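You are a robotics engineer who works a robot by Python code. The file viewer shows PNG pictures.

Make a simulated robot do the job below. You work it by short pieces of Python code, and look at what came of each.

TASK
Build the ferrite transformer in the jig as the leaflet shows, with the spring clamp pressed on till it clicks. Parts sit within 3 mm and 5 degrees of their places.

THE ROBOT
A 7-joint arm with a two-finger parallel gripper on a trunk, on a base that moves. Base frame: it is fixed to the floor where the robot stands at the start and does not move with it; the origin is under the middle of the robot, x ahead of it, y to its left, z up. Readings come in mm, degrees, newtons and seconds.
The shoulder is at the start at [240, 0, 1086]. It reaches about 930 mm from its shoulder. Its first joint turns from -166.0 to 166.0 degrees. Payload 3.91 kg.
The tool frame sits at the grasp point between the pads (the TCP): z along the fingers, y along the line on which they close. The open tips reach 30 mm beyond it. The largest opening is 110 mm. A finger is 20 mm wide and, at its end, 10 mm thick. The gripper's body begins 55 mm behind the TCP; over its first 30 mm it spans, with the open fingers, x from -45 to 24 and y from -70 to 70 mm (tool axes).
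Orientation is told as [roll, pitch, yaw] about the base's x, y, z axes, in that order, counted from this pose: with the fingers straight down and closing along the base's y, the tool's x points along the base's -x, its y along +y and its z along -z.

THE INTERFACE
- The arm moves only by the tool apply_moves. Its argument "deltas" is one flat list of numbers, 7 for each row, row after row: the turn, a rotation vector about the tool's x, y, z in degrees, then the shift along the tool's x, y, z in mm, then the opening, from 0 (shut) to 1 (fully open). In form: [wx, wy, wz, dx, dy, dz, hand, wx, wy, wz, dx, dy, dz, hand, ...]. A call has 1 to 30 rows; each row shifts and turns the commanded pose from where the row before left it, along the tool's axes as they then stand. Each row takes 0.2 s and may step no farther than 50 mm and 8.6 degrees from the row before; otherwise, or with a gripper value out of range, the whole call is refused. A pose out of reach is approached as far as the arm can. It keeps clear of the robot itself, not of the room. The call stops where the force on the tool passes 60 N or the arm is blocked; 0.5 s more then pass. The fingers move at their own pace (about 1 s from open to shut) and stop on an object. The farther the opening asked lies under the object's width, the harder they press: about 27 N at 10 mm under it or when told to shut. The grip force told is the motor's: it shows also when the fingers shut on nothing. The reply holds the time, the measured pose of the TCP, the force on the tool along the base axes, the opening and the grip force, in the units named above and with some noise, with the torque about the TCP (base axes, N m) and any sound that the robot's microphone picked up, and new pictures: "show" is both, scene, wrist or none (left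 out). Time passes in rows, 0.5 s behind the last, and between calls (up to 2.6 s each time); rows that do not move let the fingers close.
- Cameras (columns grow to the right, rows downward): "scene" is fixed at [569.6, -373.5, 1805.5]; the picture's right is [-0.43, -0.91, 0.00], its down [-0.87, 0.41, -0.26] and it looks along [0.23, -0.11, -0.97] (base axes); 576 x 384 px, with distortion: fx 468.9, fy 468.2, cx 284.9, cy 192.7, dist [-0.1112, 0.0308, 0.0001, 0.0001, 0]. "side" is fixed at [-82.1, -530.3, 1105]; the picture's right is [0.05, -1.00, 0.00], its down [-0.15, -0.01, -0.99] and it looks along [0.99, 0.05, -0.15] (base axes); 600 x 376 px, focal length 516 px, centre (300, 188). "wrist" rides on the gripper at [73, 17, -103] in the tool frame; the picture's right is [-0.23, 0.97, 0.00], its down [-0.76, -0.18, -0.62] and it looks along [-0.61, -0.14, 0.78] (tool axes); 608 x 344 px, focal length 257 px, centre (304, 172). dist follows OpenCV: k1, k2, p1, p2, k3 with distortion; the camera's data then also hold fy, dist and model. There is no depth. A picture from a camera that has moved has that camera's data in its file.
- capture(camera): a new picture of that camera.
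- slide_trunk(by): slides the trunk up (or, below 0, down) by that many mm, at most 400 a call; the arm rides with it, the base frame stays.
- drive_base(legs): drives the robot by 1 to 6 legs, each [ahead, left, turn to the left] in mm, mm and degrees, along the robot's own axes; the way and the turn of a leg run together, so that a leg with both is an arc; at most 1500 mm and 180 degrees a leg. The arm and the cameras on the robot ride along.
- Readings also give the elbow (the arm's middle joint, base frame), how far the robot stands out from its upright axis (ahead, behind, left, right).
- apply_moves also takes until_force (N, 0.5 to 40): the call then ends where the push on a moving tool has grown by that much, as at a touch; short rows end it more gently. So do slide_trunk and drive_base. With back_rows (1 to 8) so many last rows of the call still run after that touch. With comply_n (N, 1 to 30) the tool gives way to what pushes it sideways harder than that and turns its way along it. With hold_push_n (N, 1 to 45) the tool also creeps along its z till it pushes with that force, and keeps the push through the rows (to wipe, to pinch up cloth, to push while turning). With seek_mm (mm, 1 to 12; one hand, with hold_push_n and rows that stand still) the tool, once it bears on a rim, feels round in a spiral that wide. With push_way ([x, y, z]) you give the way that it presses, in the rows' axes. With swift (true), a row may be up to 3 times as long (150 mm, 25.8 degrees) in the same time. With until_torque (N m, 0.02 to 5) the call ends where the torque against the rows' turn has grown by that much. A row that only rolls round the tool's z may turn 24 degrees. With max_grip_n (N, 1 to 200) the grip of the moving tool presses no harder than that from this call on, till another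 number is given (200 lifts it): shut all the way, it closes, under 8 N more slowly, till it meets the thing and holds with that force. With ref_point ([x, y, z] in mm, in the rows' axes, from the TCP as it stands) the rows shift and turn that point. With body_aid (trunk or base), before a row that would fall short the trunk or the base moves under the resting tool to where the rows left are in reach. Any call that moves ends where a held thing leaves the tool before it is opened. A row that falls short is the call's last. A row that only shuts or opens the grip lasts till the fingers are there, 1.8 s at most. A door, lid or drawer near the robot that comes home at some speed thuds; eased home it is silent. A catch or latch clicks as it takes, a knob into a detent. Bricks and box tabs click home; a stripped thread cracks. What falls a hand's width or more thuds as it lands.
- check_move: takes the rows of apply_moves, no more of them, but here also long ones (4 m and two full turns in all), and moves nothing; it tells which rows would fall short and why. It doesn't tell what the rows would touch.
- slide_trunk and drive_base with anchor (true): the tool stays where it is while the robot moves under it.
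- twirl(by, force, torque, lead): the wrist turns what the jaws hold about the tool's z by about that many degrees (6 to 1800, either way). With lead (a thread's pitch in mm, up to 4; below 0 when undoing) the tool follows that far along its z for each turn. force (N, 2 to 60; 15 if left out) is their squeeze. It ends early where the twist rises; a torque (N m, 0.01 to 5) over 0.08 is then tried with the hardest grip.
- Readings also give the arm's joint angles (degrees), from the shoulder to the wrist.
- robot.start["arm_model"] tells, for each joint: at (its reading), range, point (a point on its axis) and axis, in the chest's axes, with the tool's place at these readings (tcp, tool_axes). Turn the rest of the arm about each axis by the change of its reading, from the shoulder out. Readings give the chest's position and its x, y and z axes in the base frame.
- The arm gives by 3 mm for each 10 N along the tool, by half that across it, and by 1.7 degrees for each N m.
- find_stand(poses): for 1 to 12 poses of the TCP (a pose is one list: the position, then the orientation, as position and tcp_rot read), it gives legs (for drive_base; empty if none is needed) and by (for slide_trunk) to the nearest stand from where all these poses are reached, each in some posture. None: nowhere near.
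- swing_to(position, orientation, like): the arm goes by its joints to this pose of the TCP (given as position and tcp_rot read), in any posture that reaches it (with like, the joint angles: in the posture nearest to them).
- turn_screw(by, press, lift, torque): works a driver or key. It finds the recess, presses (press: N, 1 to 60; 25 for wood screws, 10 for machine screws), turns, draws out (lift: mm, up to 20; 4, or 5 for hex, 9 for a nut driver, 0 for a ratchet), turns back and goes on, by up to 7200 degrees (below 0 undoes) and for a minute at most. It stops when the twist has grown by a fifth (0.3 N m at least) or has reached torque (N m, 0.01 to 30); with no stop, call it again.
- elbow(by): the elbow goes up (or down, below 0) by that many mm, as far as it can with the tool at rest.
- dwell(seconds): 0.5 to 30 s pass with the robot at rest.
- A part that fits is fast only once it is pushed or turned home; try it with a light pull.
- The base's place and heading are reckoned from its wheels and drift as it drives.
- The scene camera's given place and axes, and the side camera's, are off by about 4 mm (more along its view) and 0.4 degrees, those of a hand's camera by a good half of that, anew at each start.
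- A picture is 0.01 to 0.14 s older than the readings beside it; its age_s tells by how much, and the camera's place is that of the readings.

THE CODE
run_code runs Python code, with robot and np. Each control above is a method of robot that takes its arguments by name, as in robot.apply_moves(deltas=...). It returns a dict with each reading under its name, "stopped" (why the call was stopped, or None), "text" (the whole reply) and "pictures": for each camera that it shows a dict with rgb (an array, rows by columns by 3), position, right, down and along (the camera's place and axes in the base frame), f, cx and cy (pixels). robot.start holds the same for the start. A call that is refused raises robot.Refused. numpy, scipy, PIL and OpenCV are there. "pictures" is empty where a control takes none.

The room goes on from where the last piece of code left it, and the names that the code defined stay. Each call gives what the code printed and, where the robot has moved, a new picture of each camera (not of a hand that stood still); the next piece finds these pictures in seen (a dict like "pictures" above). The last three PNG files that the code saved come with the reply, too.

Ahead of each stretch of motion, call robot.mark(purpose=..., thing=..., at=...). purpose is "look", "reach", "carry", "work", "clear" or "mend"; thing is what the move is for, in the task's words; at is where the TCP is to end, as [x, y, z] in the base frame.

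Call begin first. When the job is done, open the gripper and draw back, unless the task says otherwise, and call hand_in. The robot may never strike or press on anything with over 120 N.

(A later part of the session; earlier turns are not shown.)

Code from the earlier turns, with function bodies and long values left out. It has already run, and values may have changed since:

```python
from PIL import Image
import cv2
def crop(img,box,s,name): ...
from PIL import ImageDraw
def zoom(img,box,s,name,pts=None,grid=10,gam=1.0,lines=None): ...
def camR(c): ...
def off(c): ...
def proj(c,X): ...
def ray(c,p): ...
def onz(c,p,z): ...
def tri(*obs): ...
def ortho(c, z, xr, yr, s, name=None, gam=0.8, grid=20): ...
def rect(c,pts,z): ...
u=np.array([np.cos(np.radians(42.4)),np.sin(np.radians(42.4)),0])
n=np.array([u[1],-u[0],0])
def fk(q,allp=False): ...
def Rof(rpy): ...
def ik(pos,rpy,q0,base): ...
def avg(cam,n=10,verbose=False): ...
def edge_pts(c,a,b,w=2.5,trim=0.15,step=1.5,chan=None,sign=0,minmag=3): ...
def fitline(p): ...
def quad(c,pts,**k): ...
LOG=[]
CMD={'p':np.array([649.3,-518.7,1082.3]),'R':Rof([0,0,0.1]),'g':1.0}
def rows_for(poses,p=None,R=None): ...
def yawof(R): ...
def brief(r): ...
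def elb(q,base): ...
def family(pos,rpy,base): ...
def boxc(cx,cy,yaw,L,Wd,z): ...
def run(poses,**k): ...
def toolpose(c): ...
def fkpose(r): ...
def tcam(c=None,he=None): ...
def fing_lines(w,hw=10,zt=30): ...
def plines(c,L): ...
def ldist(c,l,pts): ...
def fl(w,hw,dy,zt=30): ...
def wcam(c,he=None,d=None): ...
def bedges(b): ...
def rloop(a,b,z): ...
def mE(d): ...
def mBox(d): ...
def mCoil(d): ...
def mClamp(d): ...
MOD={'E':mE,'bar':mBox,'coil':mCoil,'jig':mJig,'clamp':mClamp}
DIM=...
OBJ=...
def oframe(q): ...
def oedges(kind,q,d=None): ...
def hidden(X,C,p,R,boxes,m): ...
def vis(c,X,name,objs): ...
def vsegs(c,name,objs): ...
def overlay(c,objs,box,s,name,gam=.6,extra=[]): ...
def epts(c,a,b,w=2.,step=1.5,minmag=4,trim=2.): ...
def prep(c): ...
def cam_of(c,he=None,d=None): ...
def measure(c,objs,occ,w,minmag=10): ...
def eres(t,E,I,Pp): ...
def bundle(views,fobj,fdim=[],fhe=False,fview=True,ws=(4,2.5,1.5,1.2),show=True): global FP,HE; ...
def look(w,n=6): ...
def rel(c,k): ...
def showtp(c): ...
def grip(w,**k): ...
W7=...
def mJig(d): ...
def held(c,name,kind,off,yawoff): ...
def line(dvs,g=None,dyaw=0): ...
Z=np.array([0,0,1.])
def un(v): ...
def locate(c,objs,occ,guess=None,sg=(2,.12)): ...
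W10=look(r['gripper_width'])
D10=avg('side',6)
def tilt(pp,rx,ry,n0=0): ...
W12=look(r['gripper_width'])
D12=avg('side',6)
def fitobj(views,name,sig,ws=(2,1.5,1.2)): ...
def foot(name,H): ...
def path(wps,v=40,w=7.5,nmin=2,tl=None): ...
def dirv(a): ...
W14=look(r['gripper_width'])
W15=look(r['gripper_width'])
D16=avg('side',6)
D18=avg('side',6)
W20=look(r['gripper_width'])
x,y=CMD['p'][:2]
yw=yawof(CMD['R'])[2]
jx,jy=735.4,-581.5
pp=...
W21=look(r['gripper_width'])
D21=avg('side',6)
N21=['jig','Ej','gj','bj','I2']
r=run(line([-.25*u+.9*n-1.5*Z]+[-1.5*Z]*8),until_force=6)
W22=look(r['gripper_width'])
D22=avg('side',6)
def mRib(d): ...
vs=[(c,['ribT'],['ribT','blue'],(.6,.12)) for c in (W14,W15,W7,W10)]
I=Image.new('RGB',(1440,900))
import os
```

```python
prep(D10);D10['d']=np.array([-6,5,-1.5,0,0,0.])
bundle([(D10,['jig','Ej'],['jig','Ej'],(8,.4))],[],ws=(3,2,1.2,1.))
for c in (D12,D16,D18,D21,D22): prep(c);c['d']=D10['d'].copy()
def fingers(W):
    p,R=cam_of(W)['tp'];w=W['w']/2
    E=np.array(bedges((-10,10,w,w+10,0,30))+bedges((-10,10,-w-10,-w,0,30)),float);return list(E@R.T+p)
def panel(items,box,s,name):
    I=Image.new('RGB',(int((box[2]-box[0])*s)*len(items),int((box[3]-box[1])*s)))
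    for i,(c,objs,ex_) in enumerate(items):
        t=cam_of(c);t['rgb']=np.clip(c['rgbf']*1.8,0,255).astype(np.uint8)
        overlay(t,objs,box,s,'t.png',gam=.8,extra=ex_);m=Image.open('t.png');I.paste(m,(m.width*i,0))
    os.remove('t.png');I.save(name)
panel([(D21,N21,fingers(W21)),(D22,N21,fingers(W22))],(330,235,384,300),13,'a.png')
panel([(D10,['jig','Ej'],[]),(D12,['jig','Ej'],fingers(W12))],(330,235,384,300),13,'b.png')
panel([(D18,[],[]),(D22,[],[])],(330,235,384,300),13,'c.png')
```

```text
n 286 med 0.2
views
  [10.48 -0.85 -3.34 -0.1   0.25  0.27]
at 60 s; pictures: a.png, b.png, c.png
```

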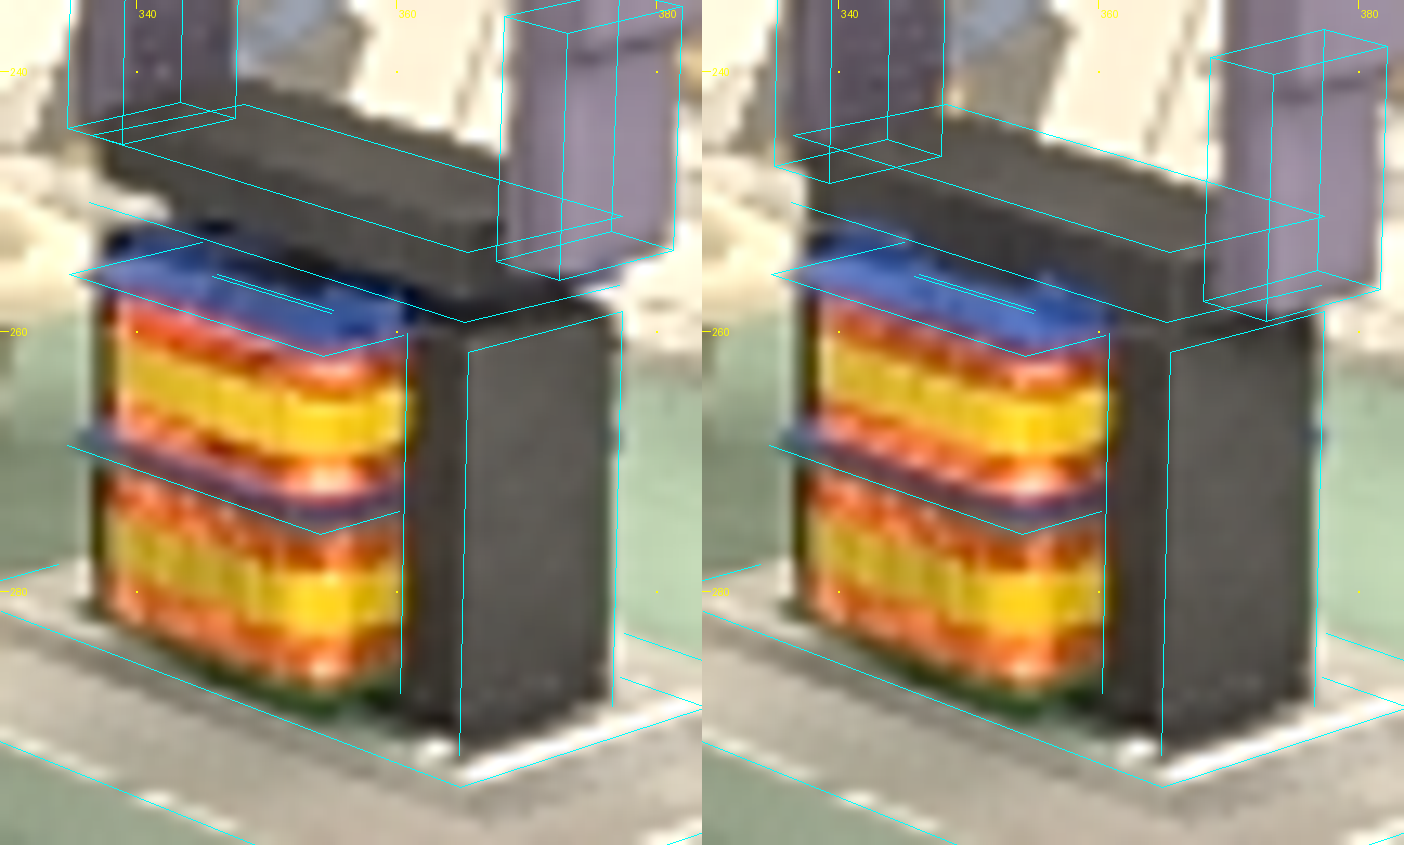

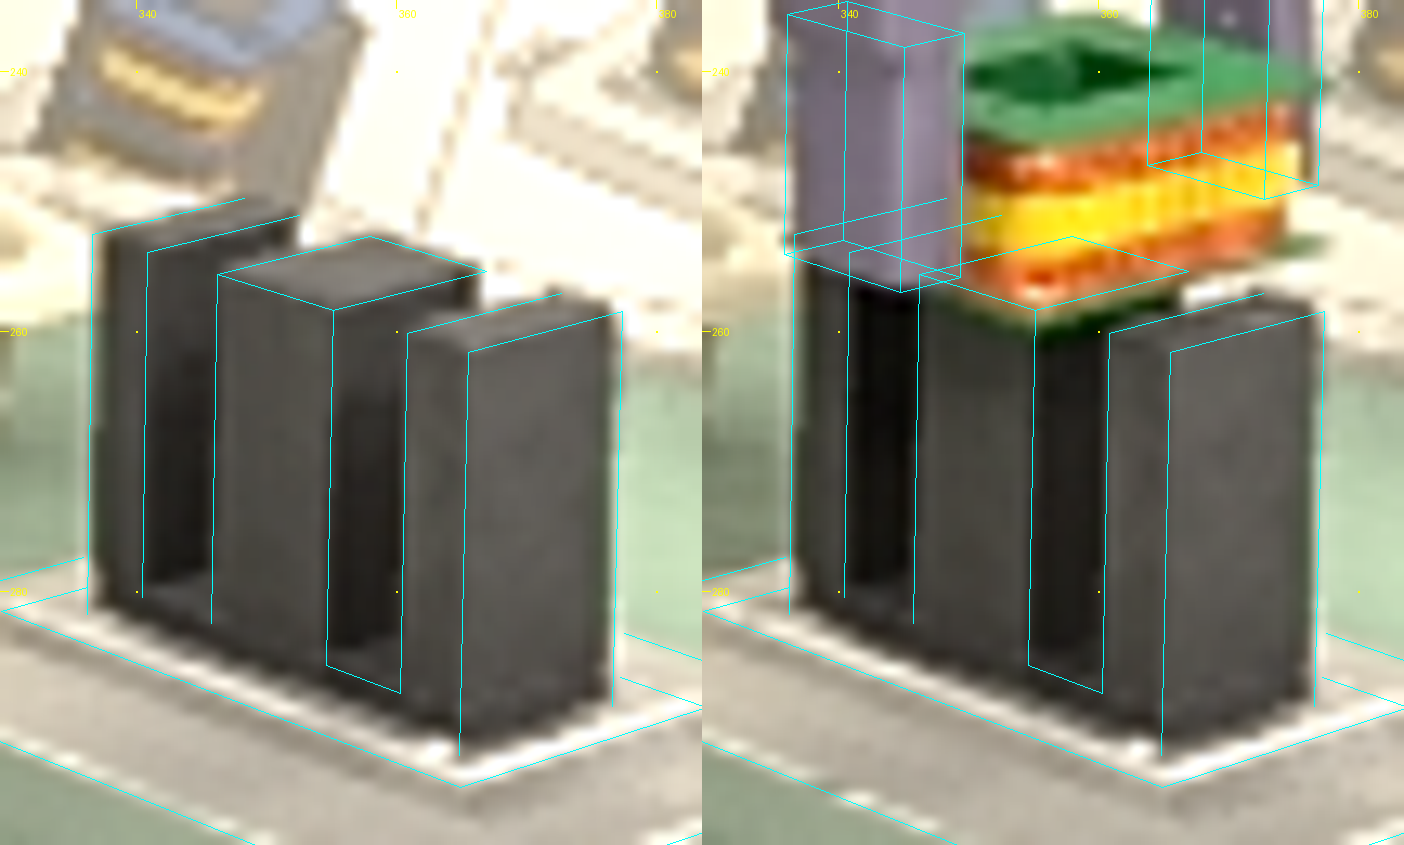

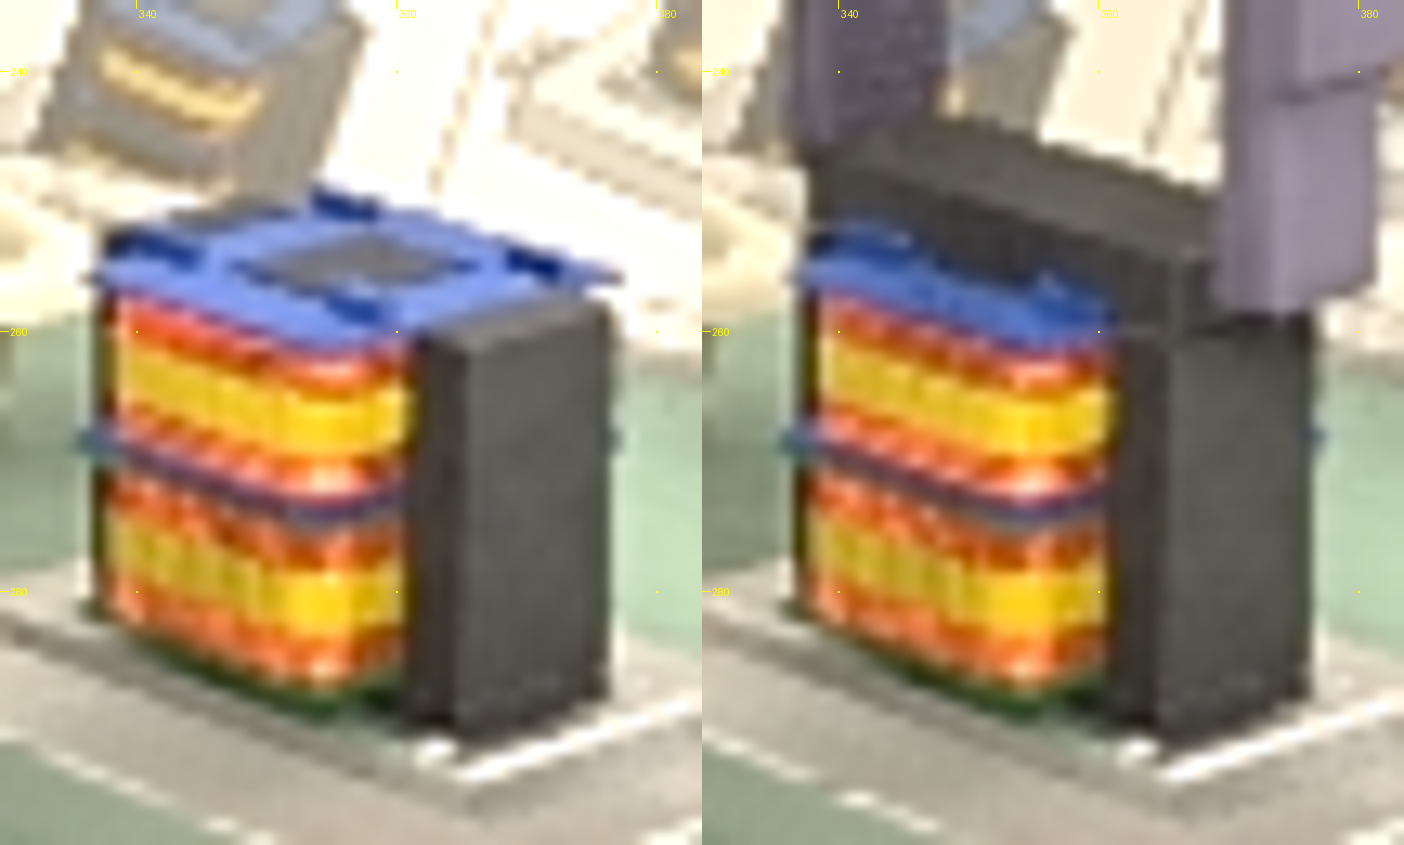

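```python
for W in (W21,W22):
    p,R=locate(W,['jig','Ej'],N21,sg=(1.5,.1));held(W,'I2','bar',[2.45,0.1,23.4],90)
    print('foot-E',un(foot('I2',8.6)-OBJ['Ej'][1][:3]))
OBJ['bjt']=('coil',np.r_[OBJ['bj'][1],0,0]);fitobj([(W22,['jig','Ej','bjt','I2'])],'bjt',[1,1,.3,1,2,2]);print(un(OBJ['bjt'][1][:3]-OBJ['Ej'][1][:3]))
for l in LOG[-2:]:
    p,R=fkpose(l[1]);print('fk',p,yawof(R))
overlay(cam_of(W22),['jig','Ej','bjt','I2'],(195,0,415,180),6,'a.png',gam=.5)
```

```text
score 171 med 0.30 n 409
tool by vision [ 735.95 -580.73  908.01] [  0.69  -0.04 -47.49]
foot-E [-0.07 -0.98  8.71]
score 196 med 0.20 n 392
tool by vision [ 737.29 -581.25  903.16] [  0.58  -0.21 -47.44]
foot-E [0.52 0.37 3.85]
bjt [ 735.63 -579.55  867.28   42.52   -1.75    0.26]
[ 0.1   0.37 -0.02]
fk [ 735.12 -580.51  908.34] [  0.53  -0.2  -47.37]
fk [ 737.29 -581.88  903.78] [  0.59  -0.24 -47.35]
at 60 s; pictures: a.png
```

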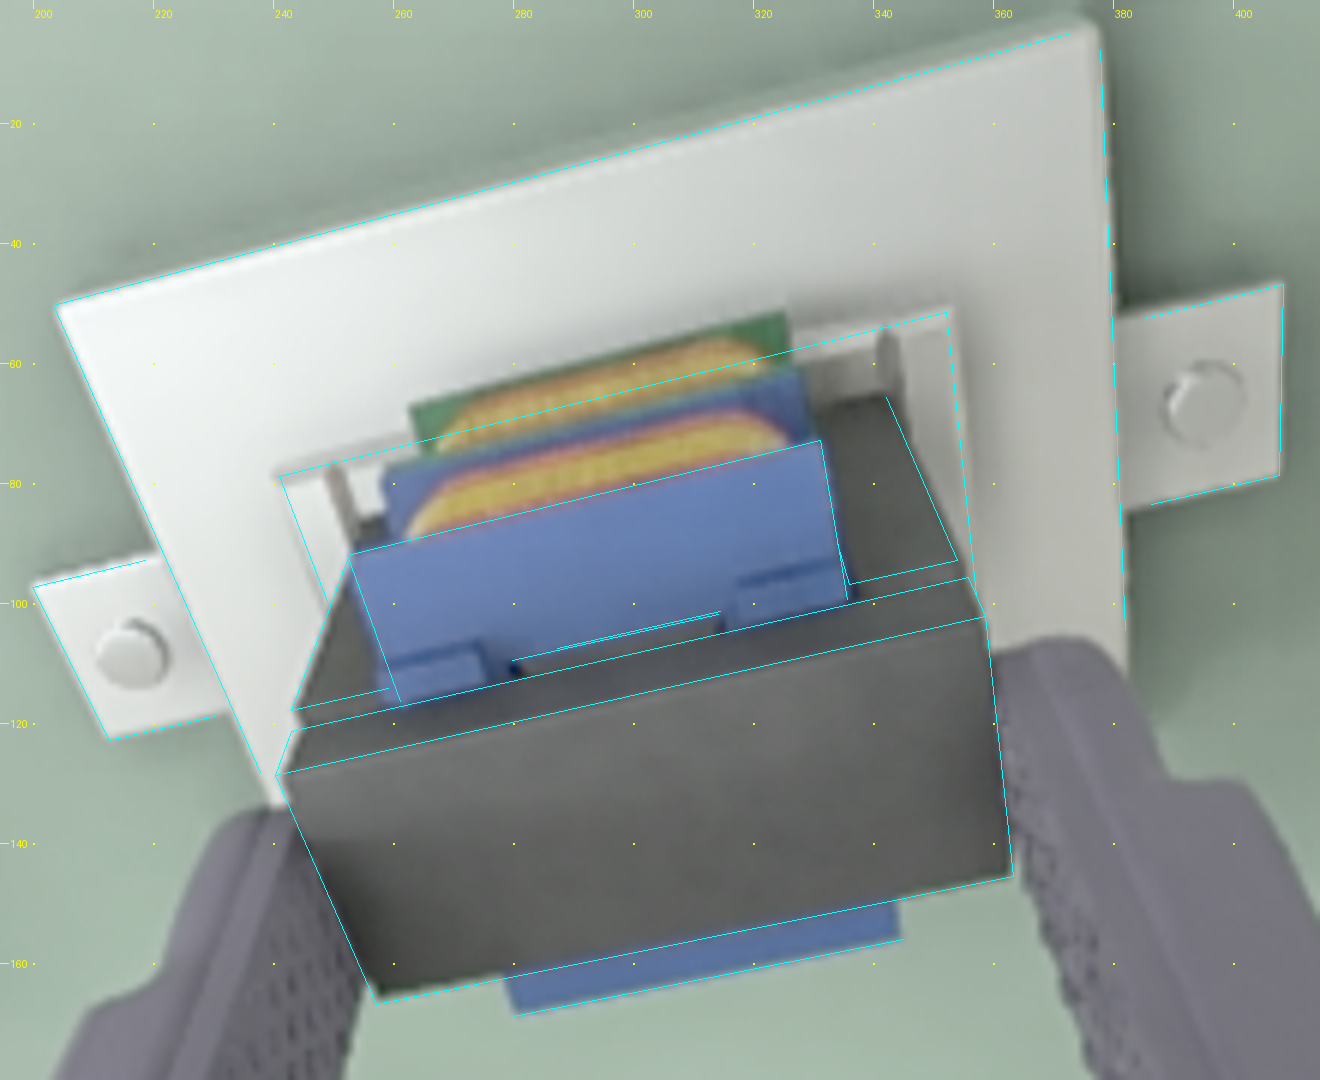

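```python
I=Image.new('RGB',(1400,900))
for i,W in enumerate((W21,W22)):
    t=tcam(W);ys=np.arange(-35,35,.05);xs=np.arange(35,12.5,-.05)-3
    X,Y=np.meshgrid(xs,ys,indexing='ij');p=proj(t,np.c_[X.ravel(),Y.ravel(),np.full(X.size,32.)]).reshape(*X.shape,2).astype(np.float32)
    im=cv2.remap(W['rgbf'].astype(np.float32),p[...,0],p[...,1],cv2.INTER_CUBIC)
    m=Image.fromarray(np.clip(im*2.2,0,255).astype(np.uint8));d=ImageDraw.Draw(m)
    for xx in range(10,32,2): d.text((2,(32-xx)*20-5),'%d -'%xx,fill='red');d.line([(690,(32-xx)*20),(710,(32-xx)*20)],fill='yellow')
    I.paste(m,(0,450*i))
I.save('a.png')
t=tcam(W20);X,Y=np.meshgrid(xs,ys,indexing='ij');p=proj(t,np.c_[X.ravel(),Y.ravel(),np.full(X.size,32.)]).reshape(*X.shape,2).astype(np.float32)
m=Image.fromarray(np.clip(cv2.remap(W20['rgbf'].astype(np.float32),p[...,0],p[...,1],cv2.INTER_CUBIC)*2.2,0,255).astype(np.uint8));d=ImageDraw.Draw(m)
for xx in range(10,32,2): d.text((2,(32-xx)*20-5),'%d -'%xx,fill='red');d.line([(690,(32-xx)*20),(710,(32-xx)*20)],fill='yellow')
m.save('b.png')
df=np.clip(128+4*(D22['rgbf']-D18['rgbf']*(D22['rgbf'][320:,:].mean()/D18['rgbf'][320:,:].mean())),0,255).astype(np.uint8);zoom(df,(325,235,390,305),13,'c.png')
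```

```text
at 60 s; pictures: a.png, b.png, c.png
```

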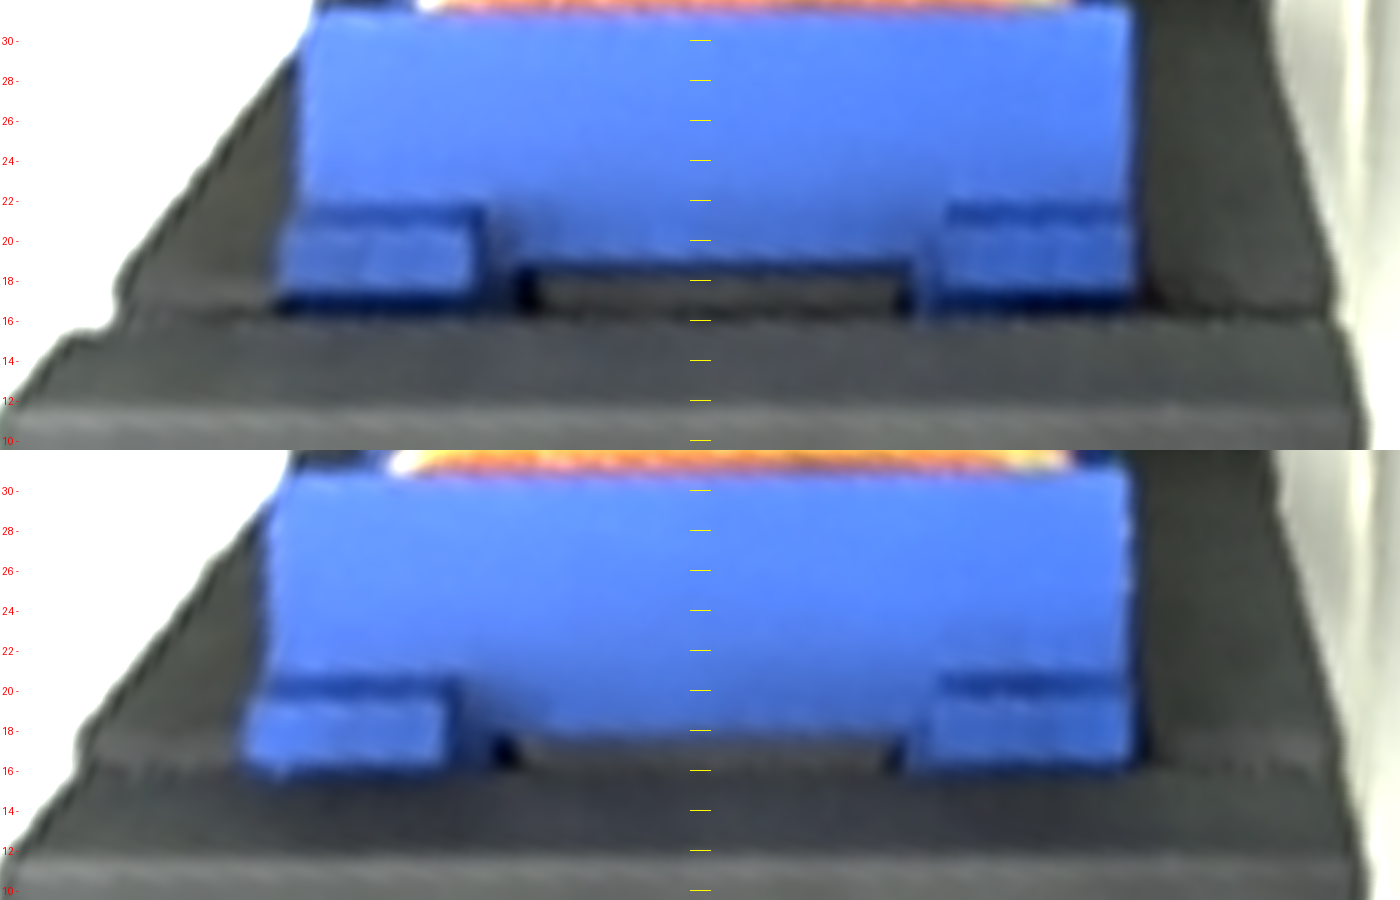

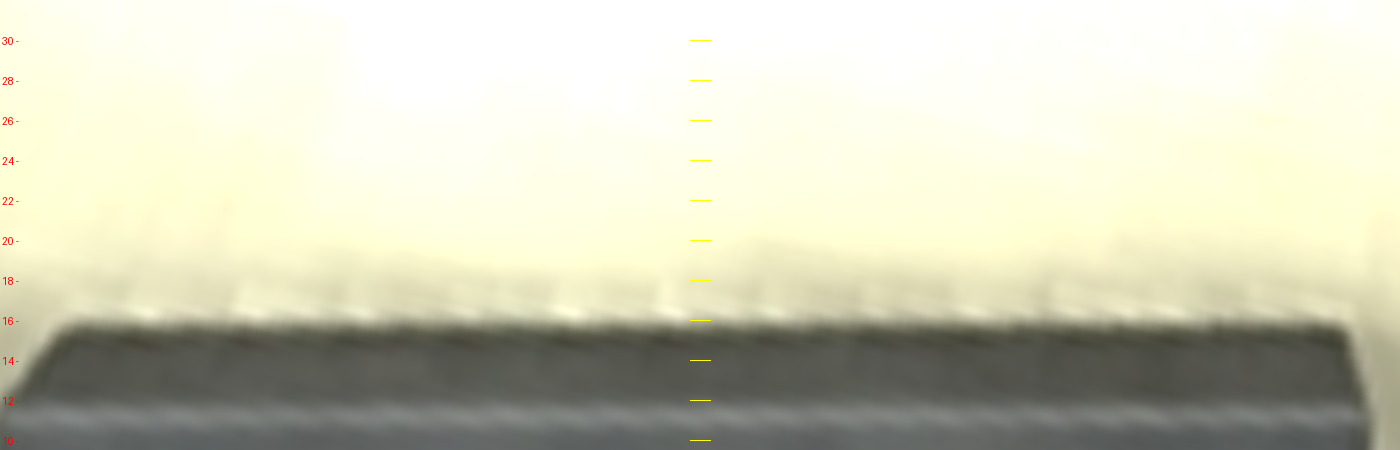

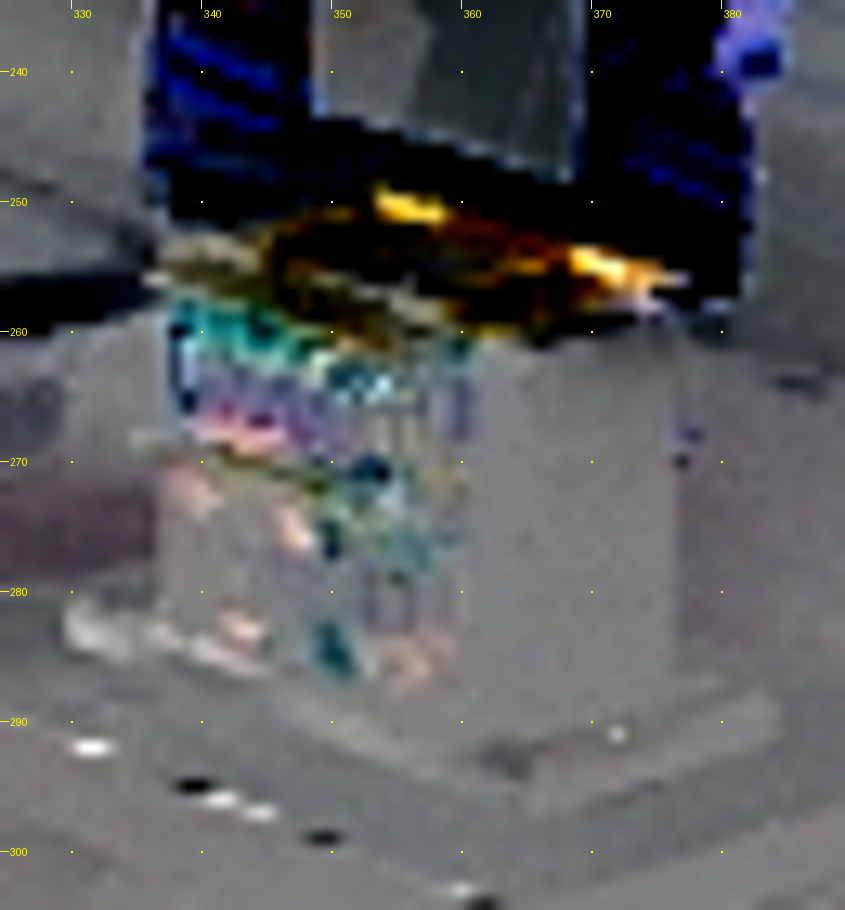

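```python
CMD['p'][2]=903.2
r=run(line([-.4*u-.1*n-.3*Z]+[-1*Z]*7),until_force=9)
W23=look(r['gripper_width']);D23=avg('side',6);prep(D23);D23['d']=D10['d'].copy()
held(W23,'I2','bar',[2.6,0.1,23.4],90)
p,R=locate(W23,['jig','Ej'],N21,sg=(1.5,.1));held(W23,'I2','bar',[2.6,0.1,23.4],90)
print('foot-E',un(foot('I2',8.6)-OBJ['Ej'][1][:3]))
def rectv(W,z,xr=(10,32),yr=(-36,36),s=19,gain=2.2):
    t=tcam(W);X,Y=np.meshgrid(np.arange(xr[1],xr[0],-1/s),np.arange(yr[0],yr[1],1/s),indexing='ij');p=proj(t,np.c_[X.ravel(),Y.ravel(),np.full(X.size,float(z))]).reshape(*X.shape,2).astype(np.float32)
    m=Image.fromarray(np.clip(cv2.remap(W['rgbf'].astype(np.float32),p[...,0],p[...,1],cv2.INTER_CUBIC)*gain,0,255).astype(np.uint8));d=ImageDraw.Draw(m)
    for xx in range(xr[0],xr[1],2): d.text((2,(xr[1]-xx)*s-5),'%d -'%xx,fill='red');d.line([(-yr[0]*s-8,(xr[1]-xx)*s),(-yr[0]*s+8,(xr[1]-xx)*s)],fill='yellow')
    for yy in range(yr[0],yr[1],2): d.text(((yy-yr[0])*s-6,12),'%d'%yy,fill='red');d.line([((yy-yr[0])*s,0),((yy-yr[0])*s,10)],fill='red')
    return m
rectv(W23,32).save('a.png')
panel([(D22,[],[]),(D23,[],[])],(330,235,384,300),13,'c.png')
```

```text
time_s: 61.5
position: [737.4, -581.6, 903.1]
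tcp_rot: [0.2, -0.1, -47.4]
wrist_force: [0.9, 0.5, 0.3]
torque: [-0.05, 0.03, -0.01]
gripper_width: 64.3
finger_force: 20.9
joint angles: [-14.2, 95.8, 90.0, 120.0, 85.2, 87.2, 121.8]
joints allow a turn about the tool's z of: [50.0, -300.0]
trunk travel left (down, up): [-602.0, 81.0]
chest position: [342.4, -280.2, 1086.6]
stops so far: 1
stopped in row 6: the force on the tool changed by as much as was asked; the commanded pose now lies on the row's line, as far along as the tool got
cmd [ 735.46 -582.53  895.9 ] [  0.3   0.  -47.7] elbow u 439 z 1122.3 stopped stopped in row 6: the force on the tool changed by as much as was asked; the commanded pose now lies on the row's line, as far along as the tool got
tool by cam [ 737.61 -582.81  902.  ] [  0.32  -0.15 -47.38]
score 204 med 0.20 n 416
tool by vision [ 736.56 -582.02  902.79] [  0.4   -0.19 -47.47]
foot-E [-0.62  0.3   3.48]
at 61 s; pictures: scene, wrist, side, a.png, c.png
```

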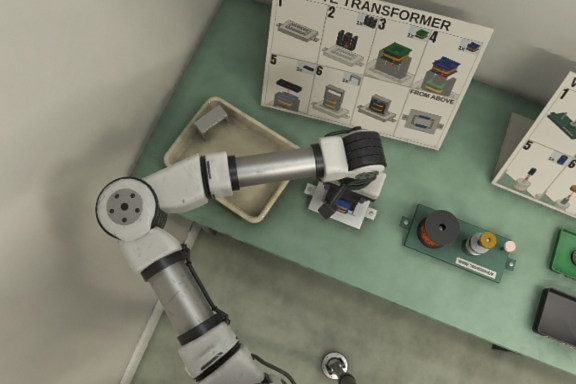

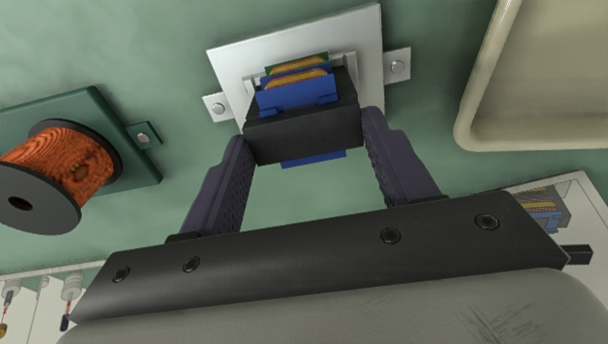

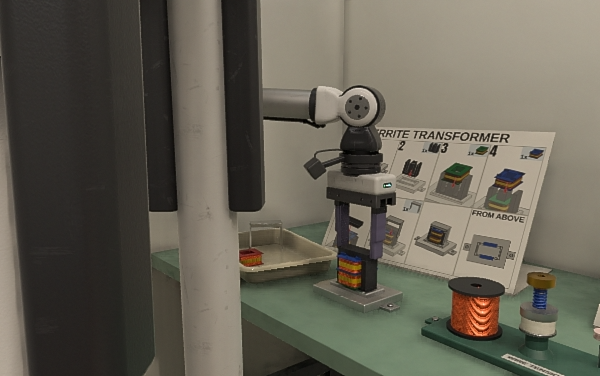

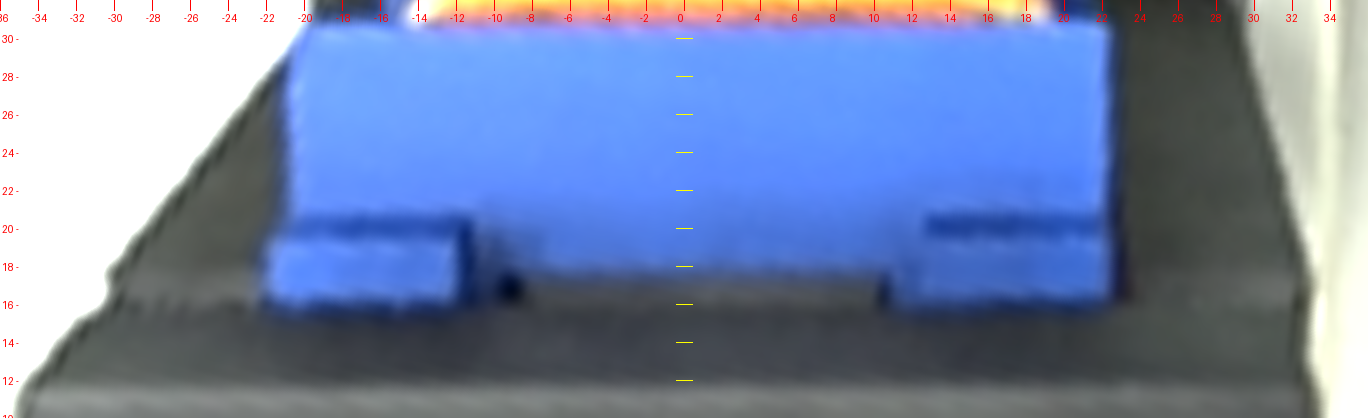

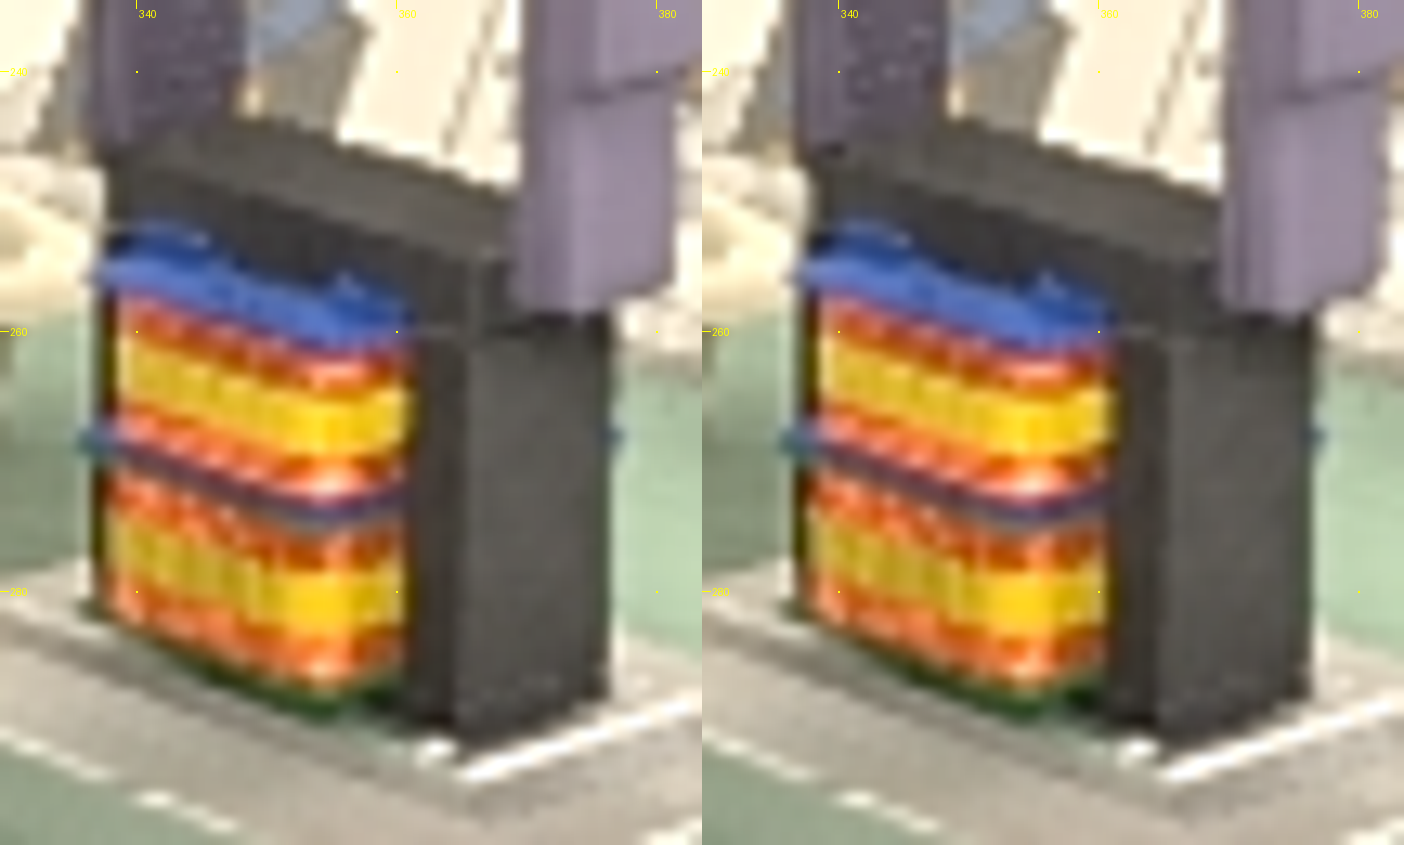

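```python
CMD['p'][2]=902.8
r=run(line([.6*u-1.0*n+.3*Z,-.3*Z]+[-1*Z]*8),until_force=8)
W24=look(r['gripper_width']);D24=avg('side',6);prep(D24);D24['d']=D10['d'].copy()
held(W24,'I2','bar',[2.6,0.1,23.4],90)
p,R=locate(W24,['jig','Ej'],N21,sg=(1.5,.1));held(W24,'I2','bar',[2.6,0.1,23.4],90)
print('foot-E',un(foot('I2',8.6)-OBJ['Ej'][1][:3]))
rectv(W24,32).save('a.png')
panel([(D23,[],[]),(D24,[],[])],(330,235,384,300),13,'c.png')
```

```text
time_s: 63.4
position: [739.4, -579.5, 903.0]
tcp_rot: [0.0, 0.0, -47.5]
wrist_force: [0.6, 1.0, 0.1]
torque: [0.01, 0.04, -0.01]
gripper_width: 64.3
finger_force: 21.6
joint angles: [-14.7, 95.7, 89.9, 120.1, 85.1, 87.1, 122.1]
joints allow a turn about the tool's z of: [50.0, -300.0]
trunk travel left (down, up): [-602.0, 81.0]
chest position: [342.4, -280.2, 1086.6]
stops so far: 1
stopped in row 7: the force on the tool changed by as much as was asked; the commanded pose now lies on the row's line, as far along as the tool got
cmd [ 735.23 -581.39  894.8 ] [  0.3   0.  -47.7] elbow u 439 z 1122.4 stopped stopped in row 7: the force on the tool changed by as much as was asked; the commanded pose now lies on the row's line, as far along as the tool got
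tool by cam [ 737.62 -580.69  903.21] [  0.01  -0.01 -47.37]
score 197 med 0.30 n 429
tool by vision [ 737.57 -579.5   902.64] [  0.1   -0.04 -47.48]
foot-E [ 1.71 -0.94  3.34]
at 63 s; pictures: scene, wrist, side, a.png, c.png
```

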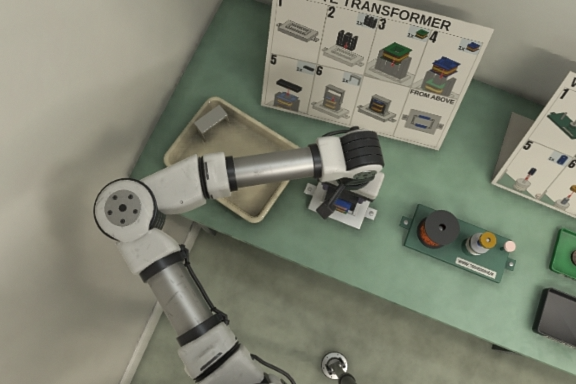

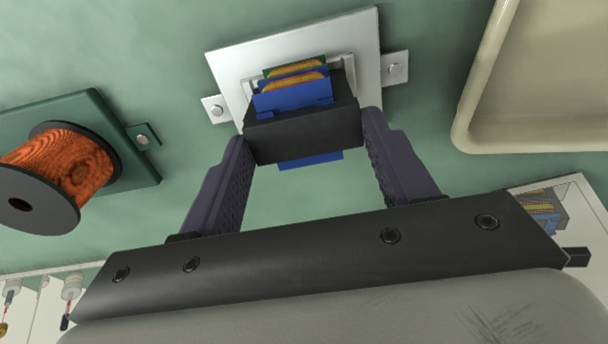

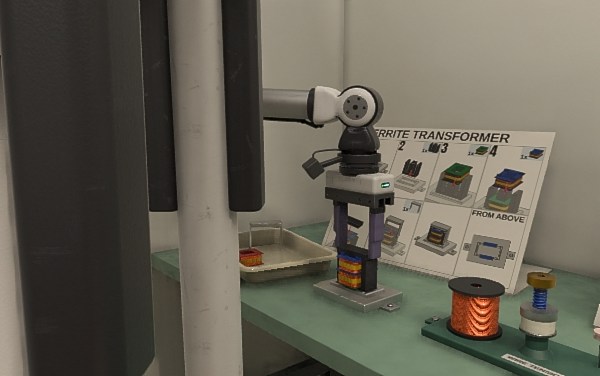

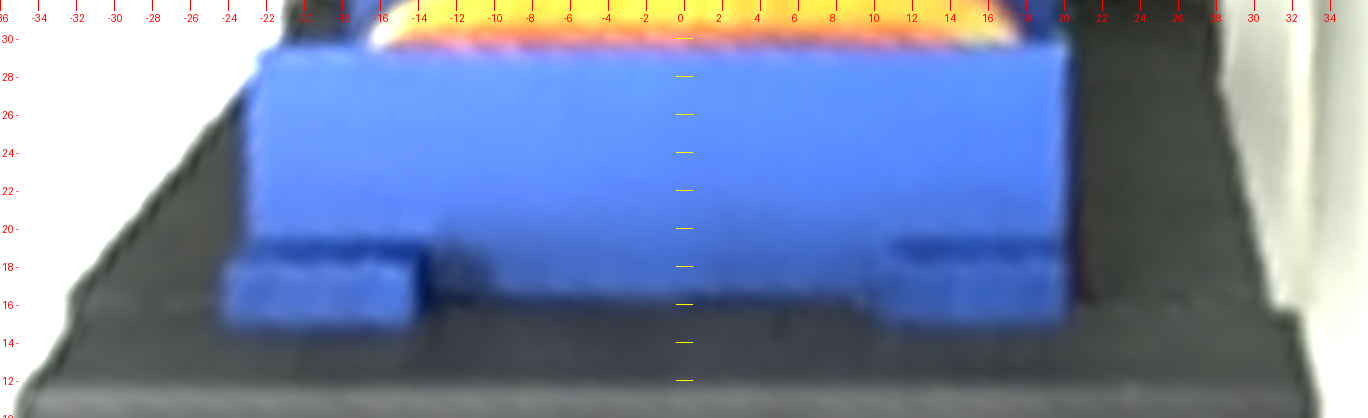

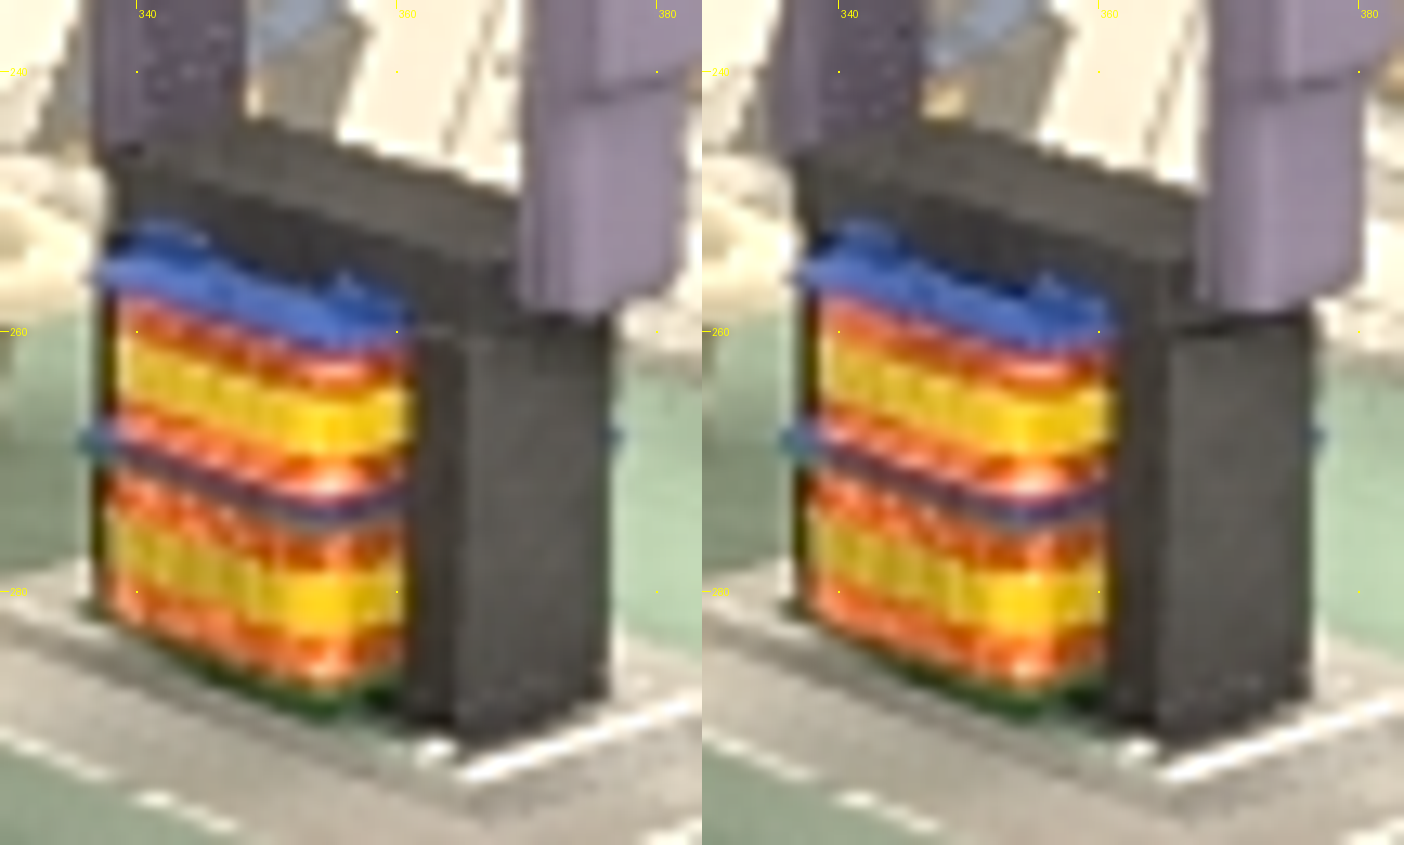

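```python
CMD['p'][2]=902.8
r=run(line([-.5*u,-.5*u]))
W25=look(r['gripper_width']);D25=avg('side',6);prep(D25);D25['d']=D10['d'].copy()
rectv(W25,32).save('a.png')
panel([(D24,[],[]),(D25,[],[])],(330,235,384,300),13,'c.png')
```

```text
time_s: 63.8
position: [737.0, -580.4, 903.6]
tcp_rot: [0.6, -0.3, -47.3]
wrist_force: [-1.6, 0.3, 1.0]
torque: [0.0, 0.06, 0.0]
gripper_width: 64.3
finger_force: 21.4
joint angles: [-14.3, 96.0, 90.1, 120.3, 85.4, 87.3, 121.6]
joints allow a turn about the tool's z of: [50.0, -300.0]
trunk travel left (down, up): [-602.0, 81.0]
chest position: [342.6, -279.0, 1086.7]
stops so far: 1
cmd [ 734.49 -582.06  902.8 ] [  0.3   0.  -47.7] elbow u 441 z 1125.9 stopped None
tool by cam [ 738.58 -581.72  904.19] [  0.57  -0.2  -47.48]
at 64 s; pictures: scene, wrist, side, a.png, c.png
```

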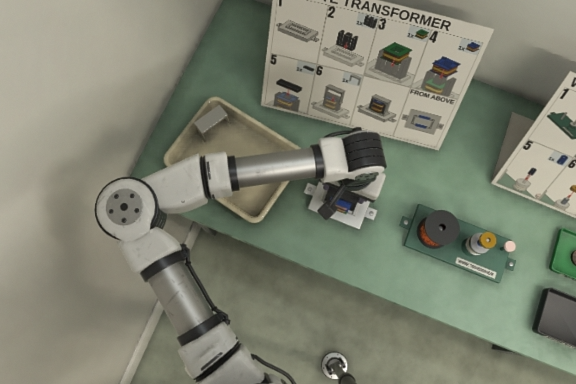

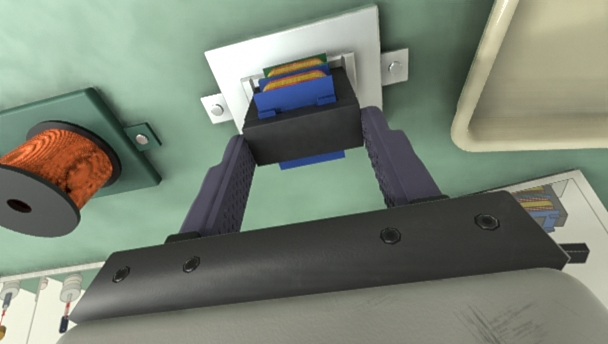

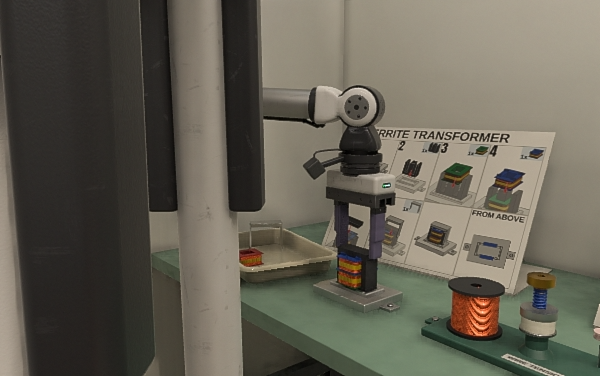

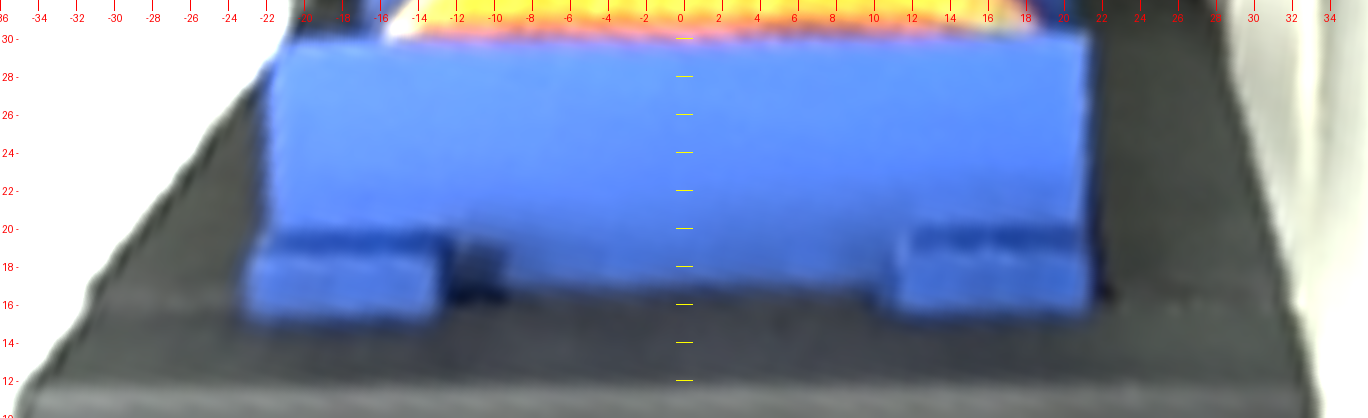

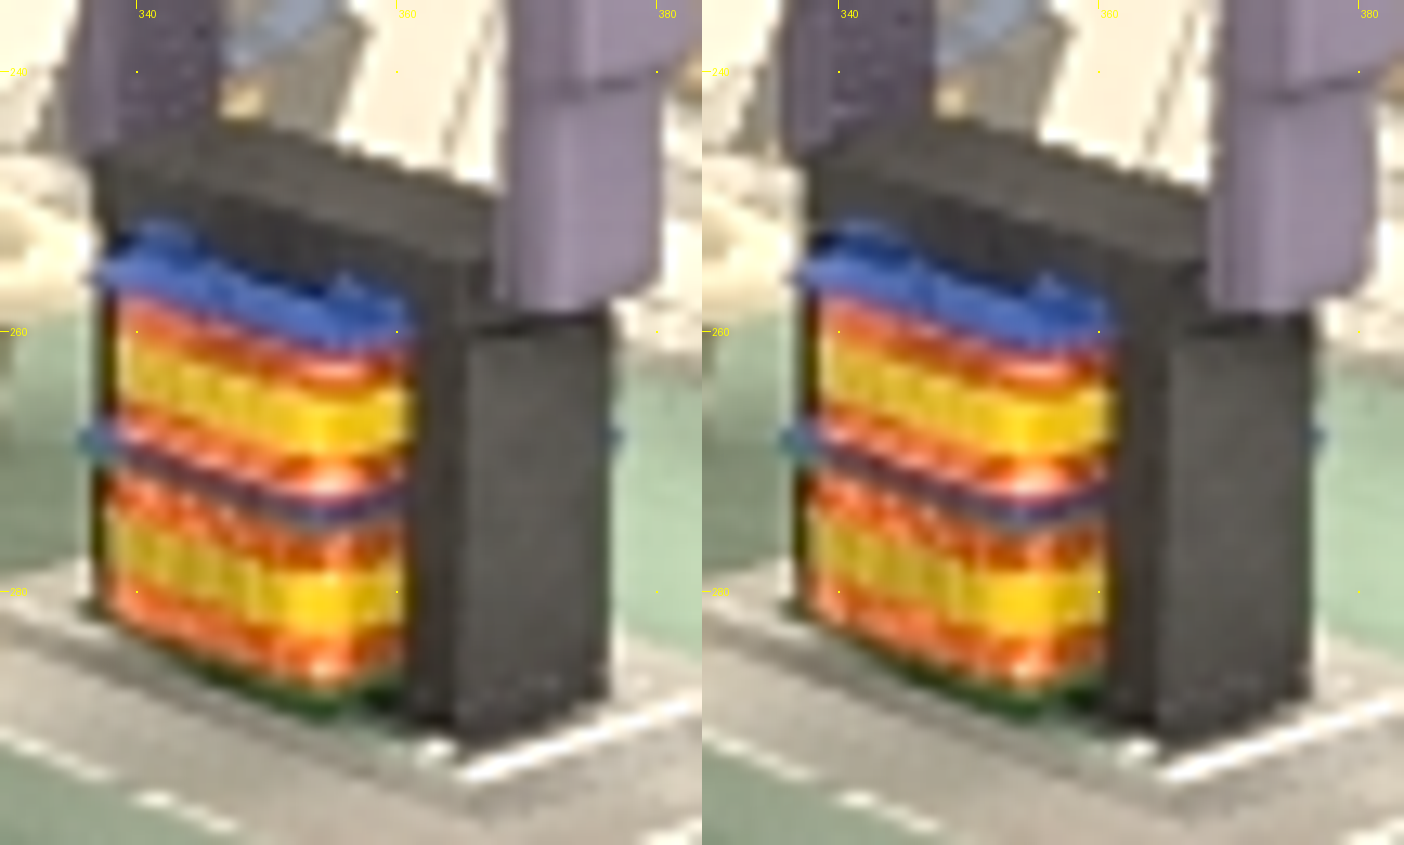

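```python
robot.mark(purpose='clear',thing='I bar',at=[737,-581,922])
r=grip(80)
W26=look(r['gripper_width'])
x,y=CMD['p'][:2];b=OBJ['clamp'][1];bx,by=b[0]-1.5,b[1]-1.2;yw=b[3]-90-.15
robot.mark(purpose='reach',thing='spring clamp',at=[b[0],b[1],905])
pp=path([(x,y,912,-47.7,80),(x,y,922,-47.7,80),(835,-515,938,-25,80),(bx-7,by-5,930,yw-1,80),(bx,by,920,yw,80),(bx,by,905,yw,80)],v=28,tl=(0.15,0.2))
print(len(pp),robot.check_move(deltas=rows_for(pp))['text']);r=run(pp)
W27=look(r['gripper_width']);D27=avg('side',8);S27=avg('scene',8);prep(D27);D27['d']=D10['d'].copy()
NOW=['red','clamp']
p,R=locate(W27,['clamp','red'],NOW,sg=(.8,.1));print(rel(W27,'clamp')[0])
overlay(cam_of(W27),NOW,(190,20,430,200),5.5,'a.png',gam=.8)
rectv(W26,32).save('b.png')
panel([(D25,[],[]),(D27,[],[])],(330,235,384,300),13,'c.png')
```

```text
time_s: 64.6
position: [736.5, -580.6, 903.0]
tcp_rot: [0.6, -0.3, -47.3]
wrist_force: [0.4, -1.0, -0.6]
mean force: [0.26, -0.07, 0.52]
torque: [-0.04, 0.0, 0.0]
gripper_width: 80.3
finger_force: 0.0
joint angles: [-14.3, 95.9, 90.2, 120.3, 85.5, 87.2, 121.6]
joints allow a turn about the tool's z of: [50.0, -300.0]
trunk travel left (down, up): [-602.0, 81.0]
chest position: [342.7, -278.9, 1086.6]
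stops so far: 1
cmd [ 734.49 -582.06  902.8 ] [  0.3   0.  -47.7] elbow u 441 z 1125.9 stopped None
tool by cam [ 737.17 -580.41  901.45] [  0.58  -0.25 -47.38]
15 every row is in reach
time_s: 68.0
position: [1010.6, -394.5, 906.6]
tcp_rot: [-0.2, 0.0, 13.4]
wrist_force: [0.6, 0.7, -0.2]
torque: [0.0, 0.0, 0.0]
gripper_width: 80.3
finger_force: 0.0
joint angles: [-30.8, 95.5, 92.5, 84.5, 84.2, 88.0, 113.1]
joints allow a turn about the tool's z of: [50.0, -290.0]
trunk travel left (down, up): [-602.0, 81.0]
chest position: [342.7, -279.0, 1086.7]
stops so far: 1
cmd [1010.01 -397.3   905.  ] [ 0.15  0.2  13.25] elbow u 483 z 1120.8 stopped None
tool by cam [1011.12 -395.67  906.44] [-0.01  0.05 13.43]
score 100 med 0.10 n 131
tool by vision [1011.3  -394.95  905.87] [ 0.01  0.04 13.42]
[ 0.04 -1.17 44.38]
at 68 s; pictures: scene, wrist, side, a.png, b.png, c.png
```

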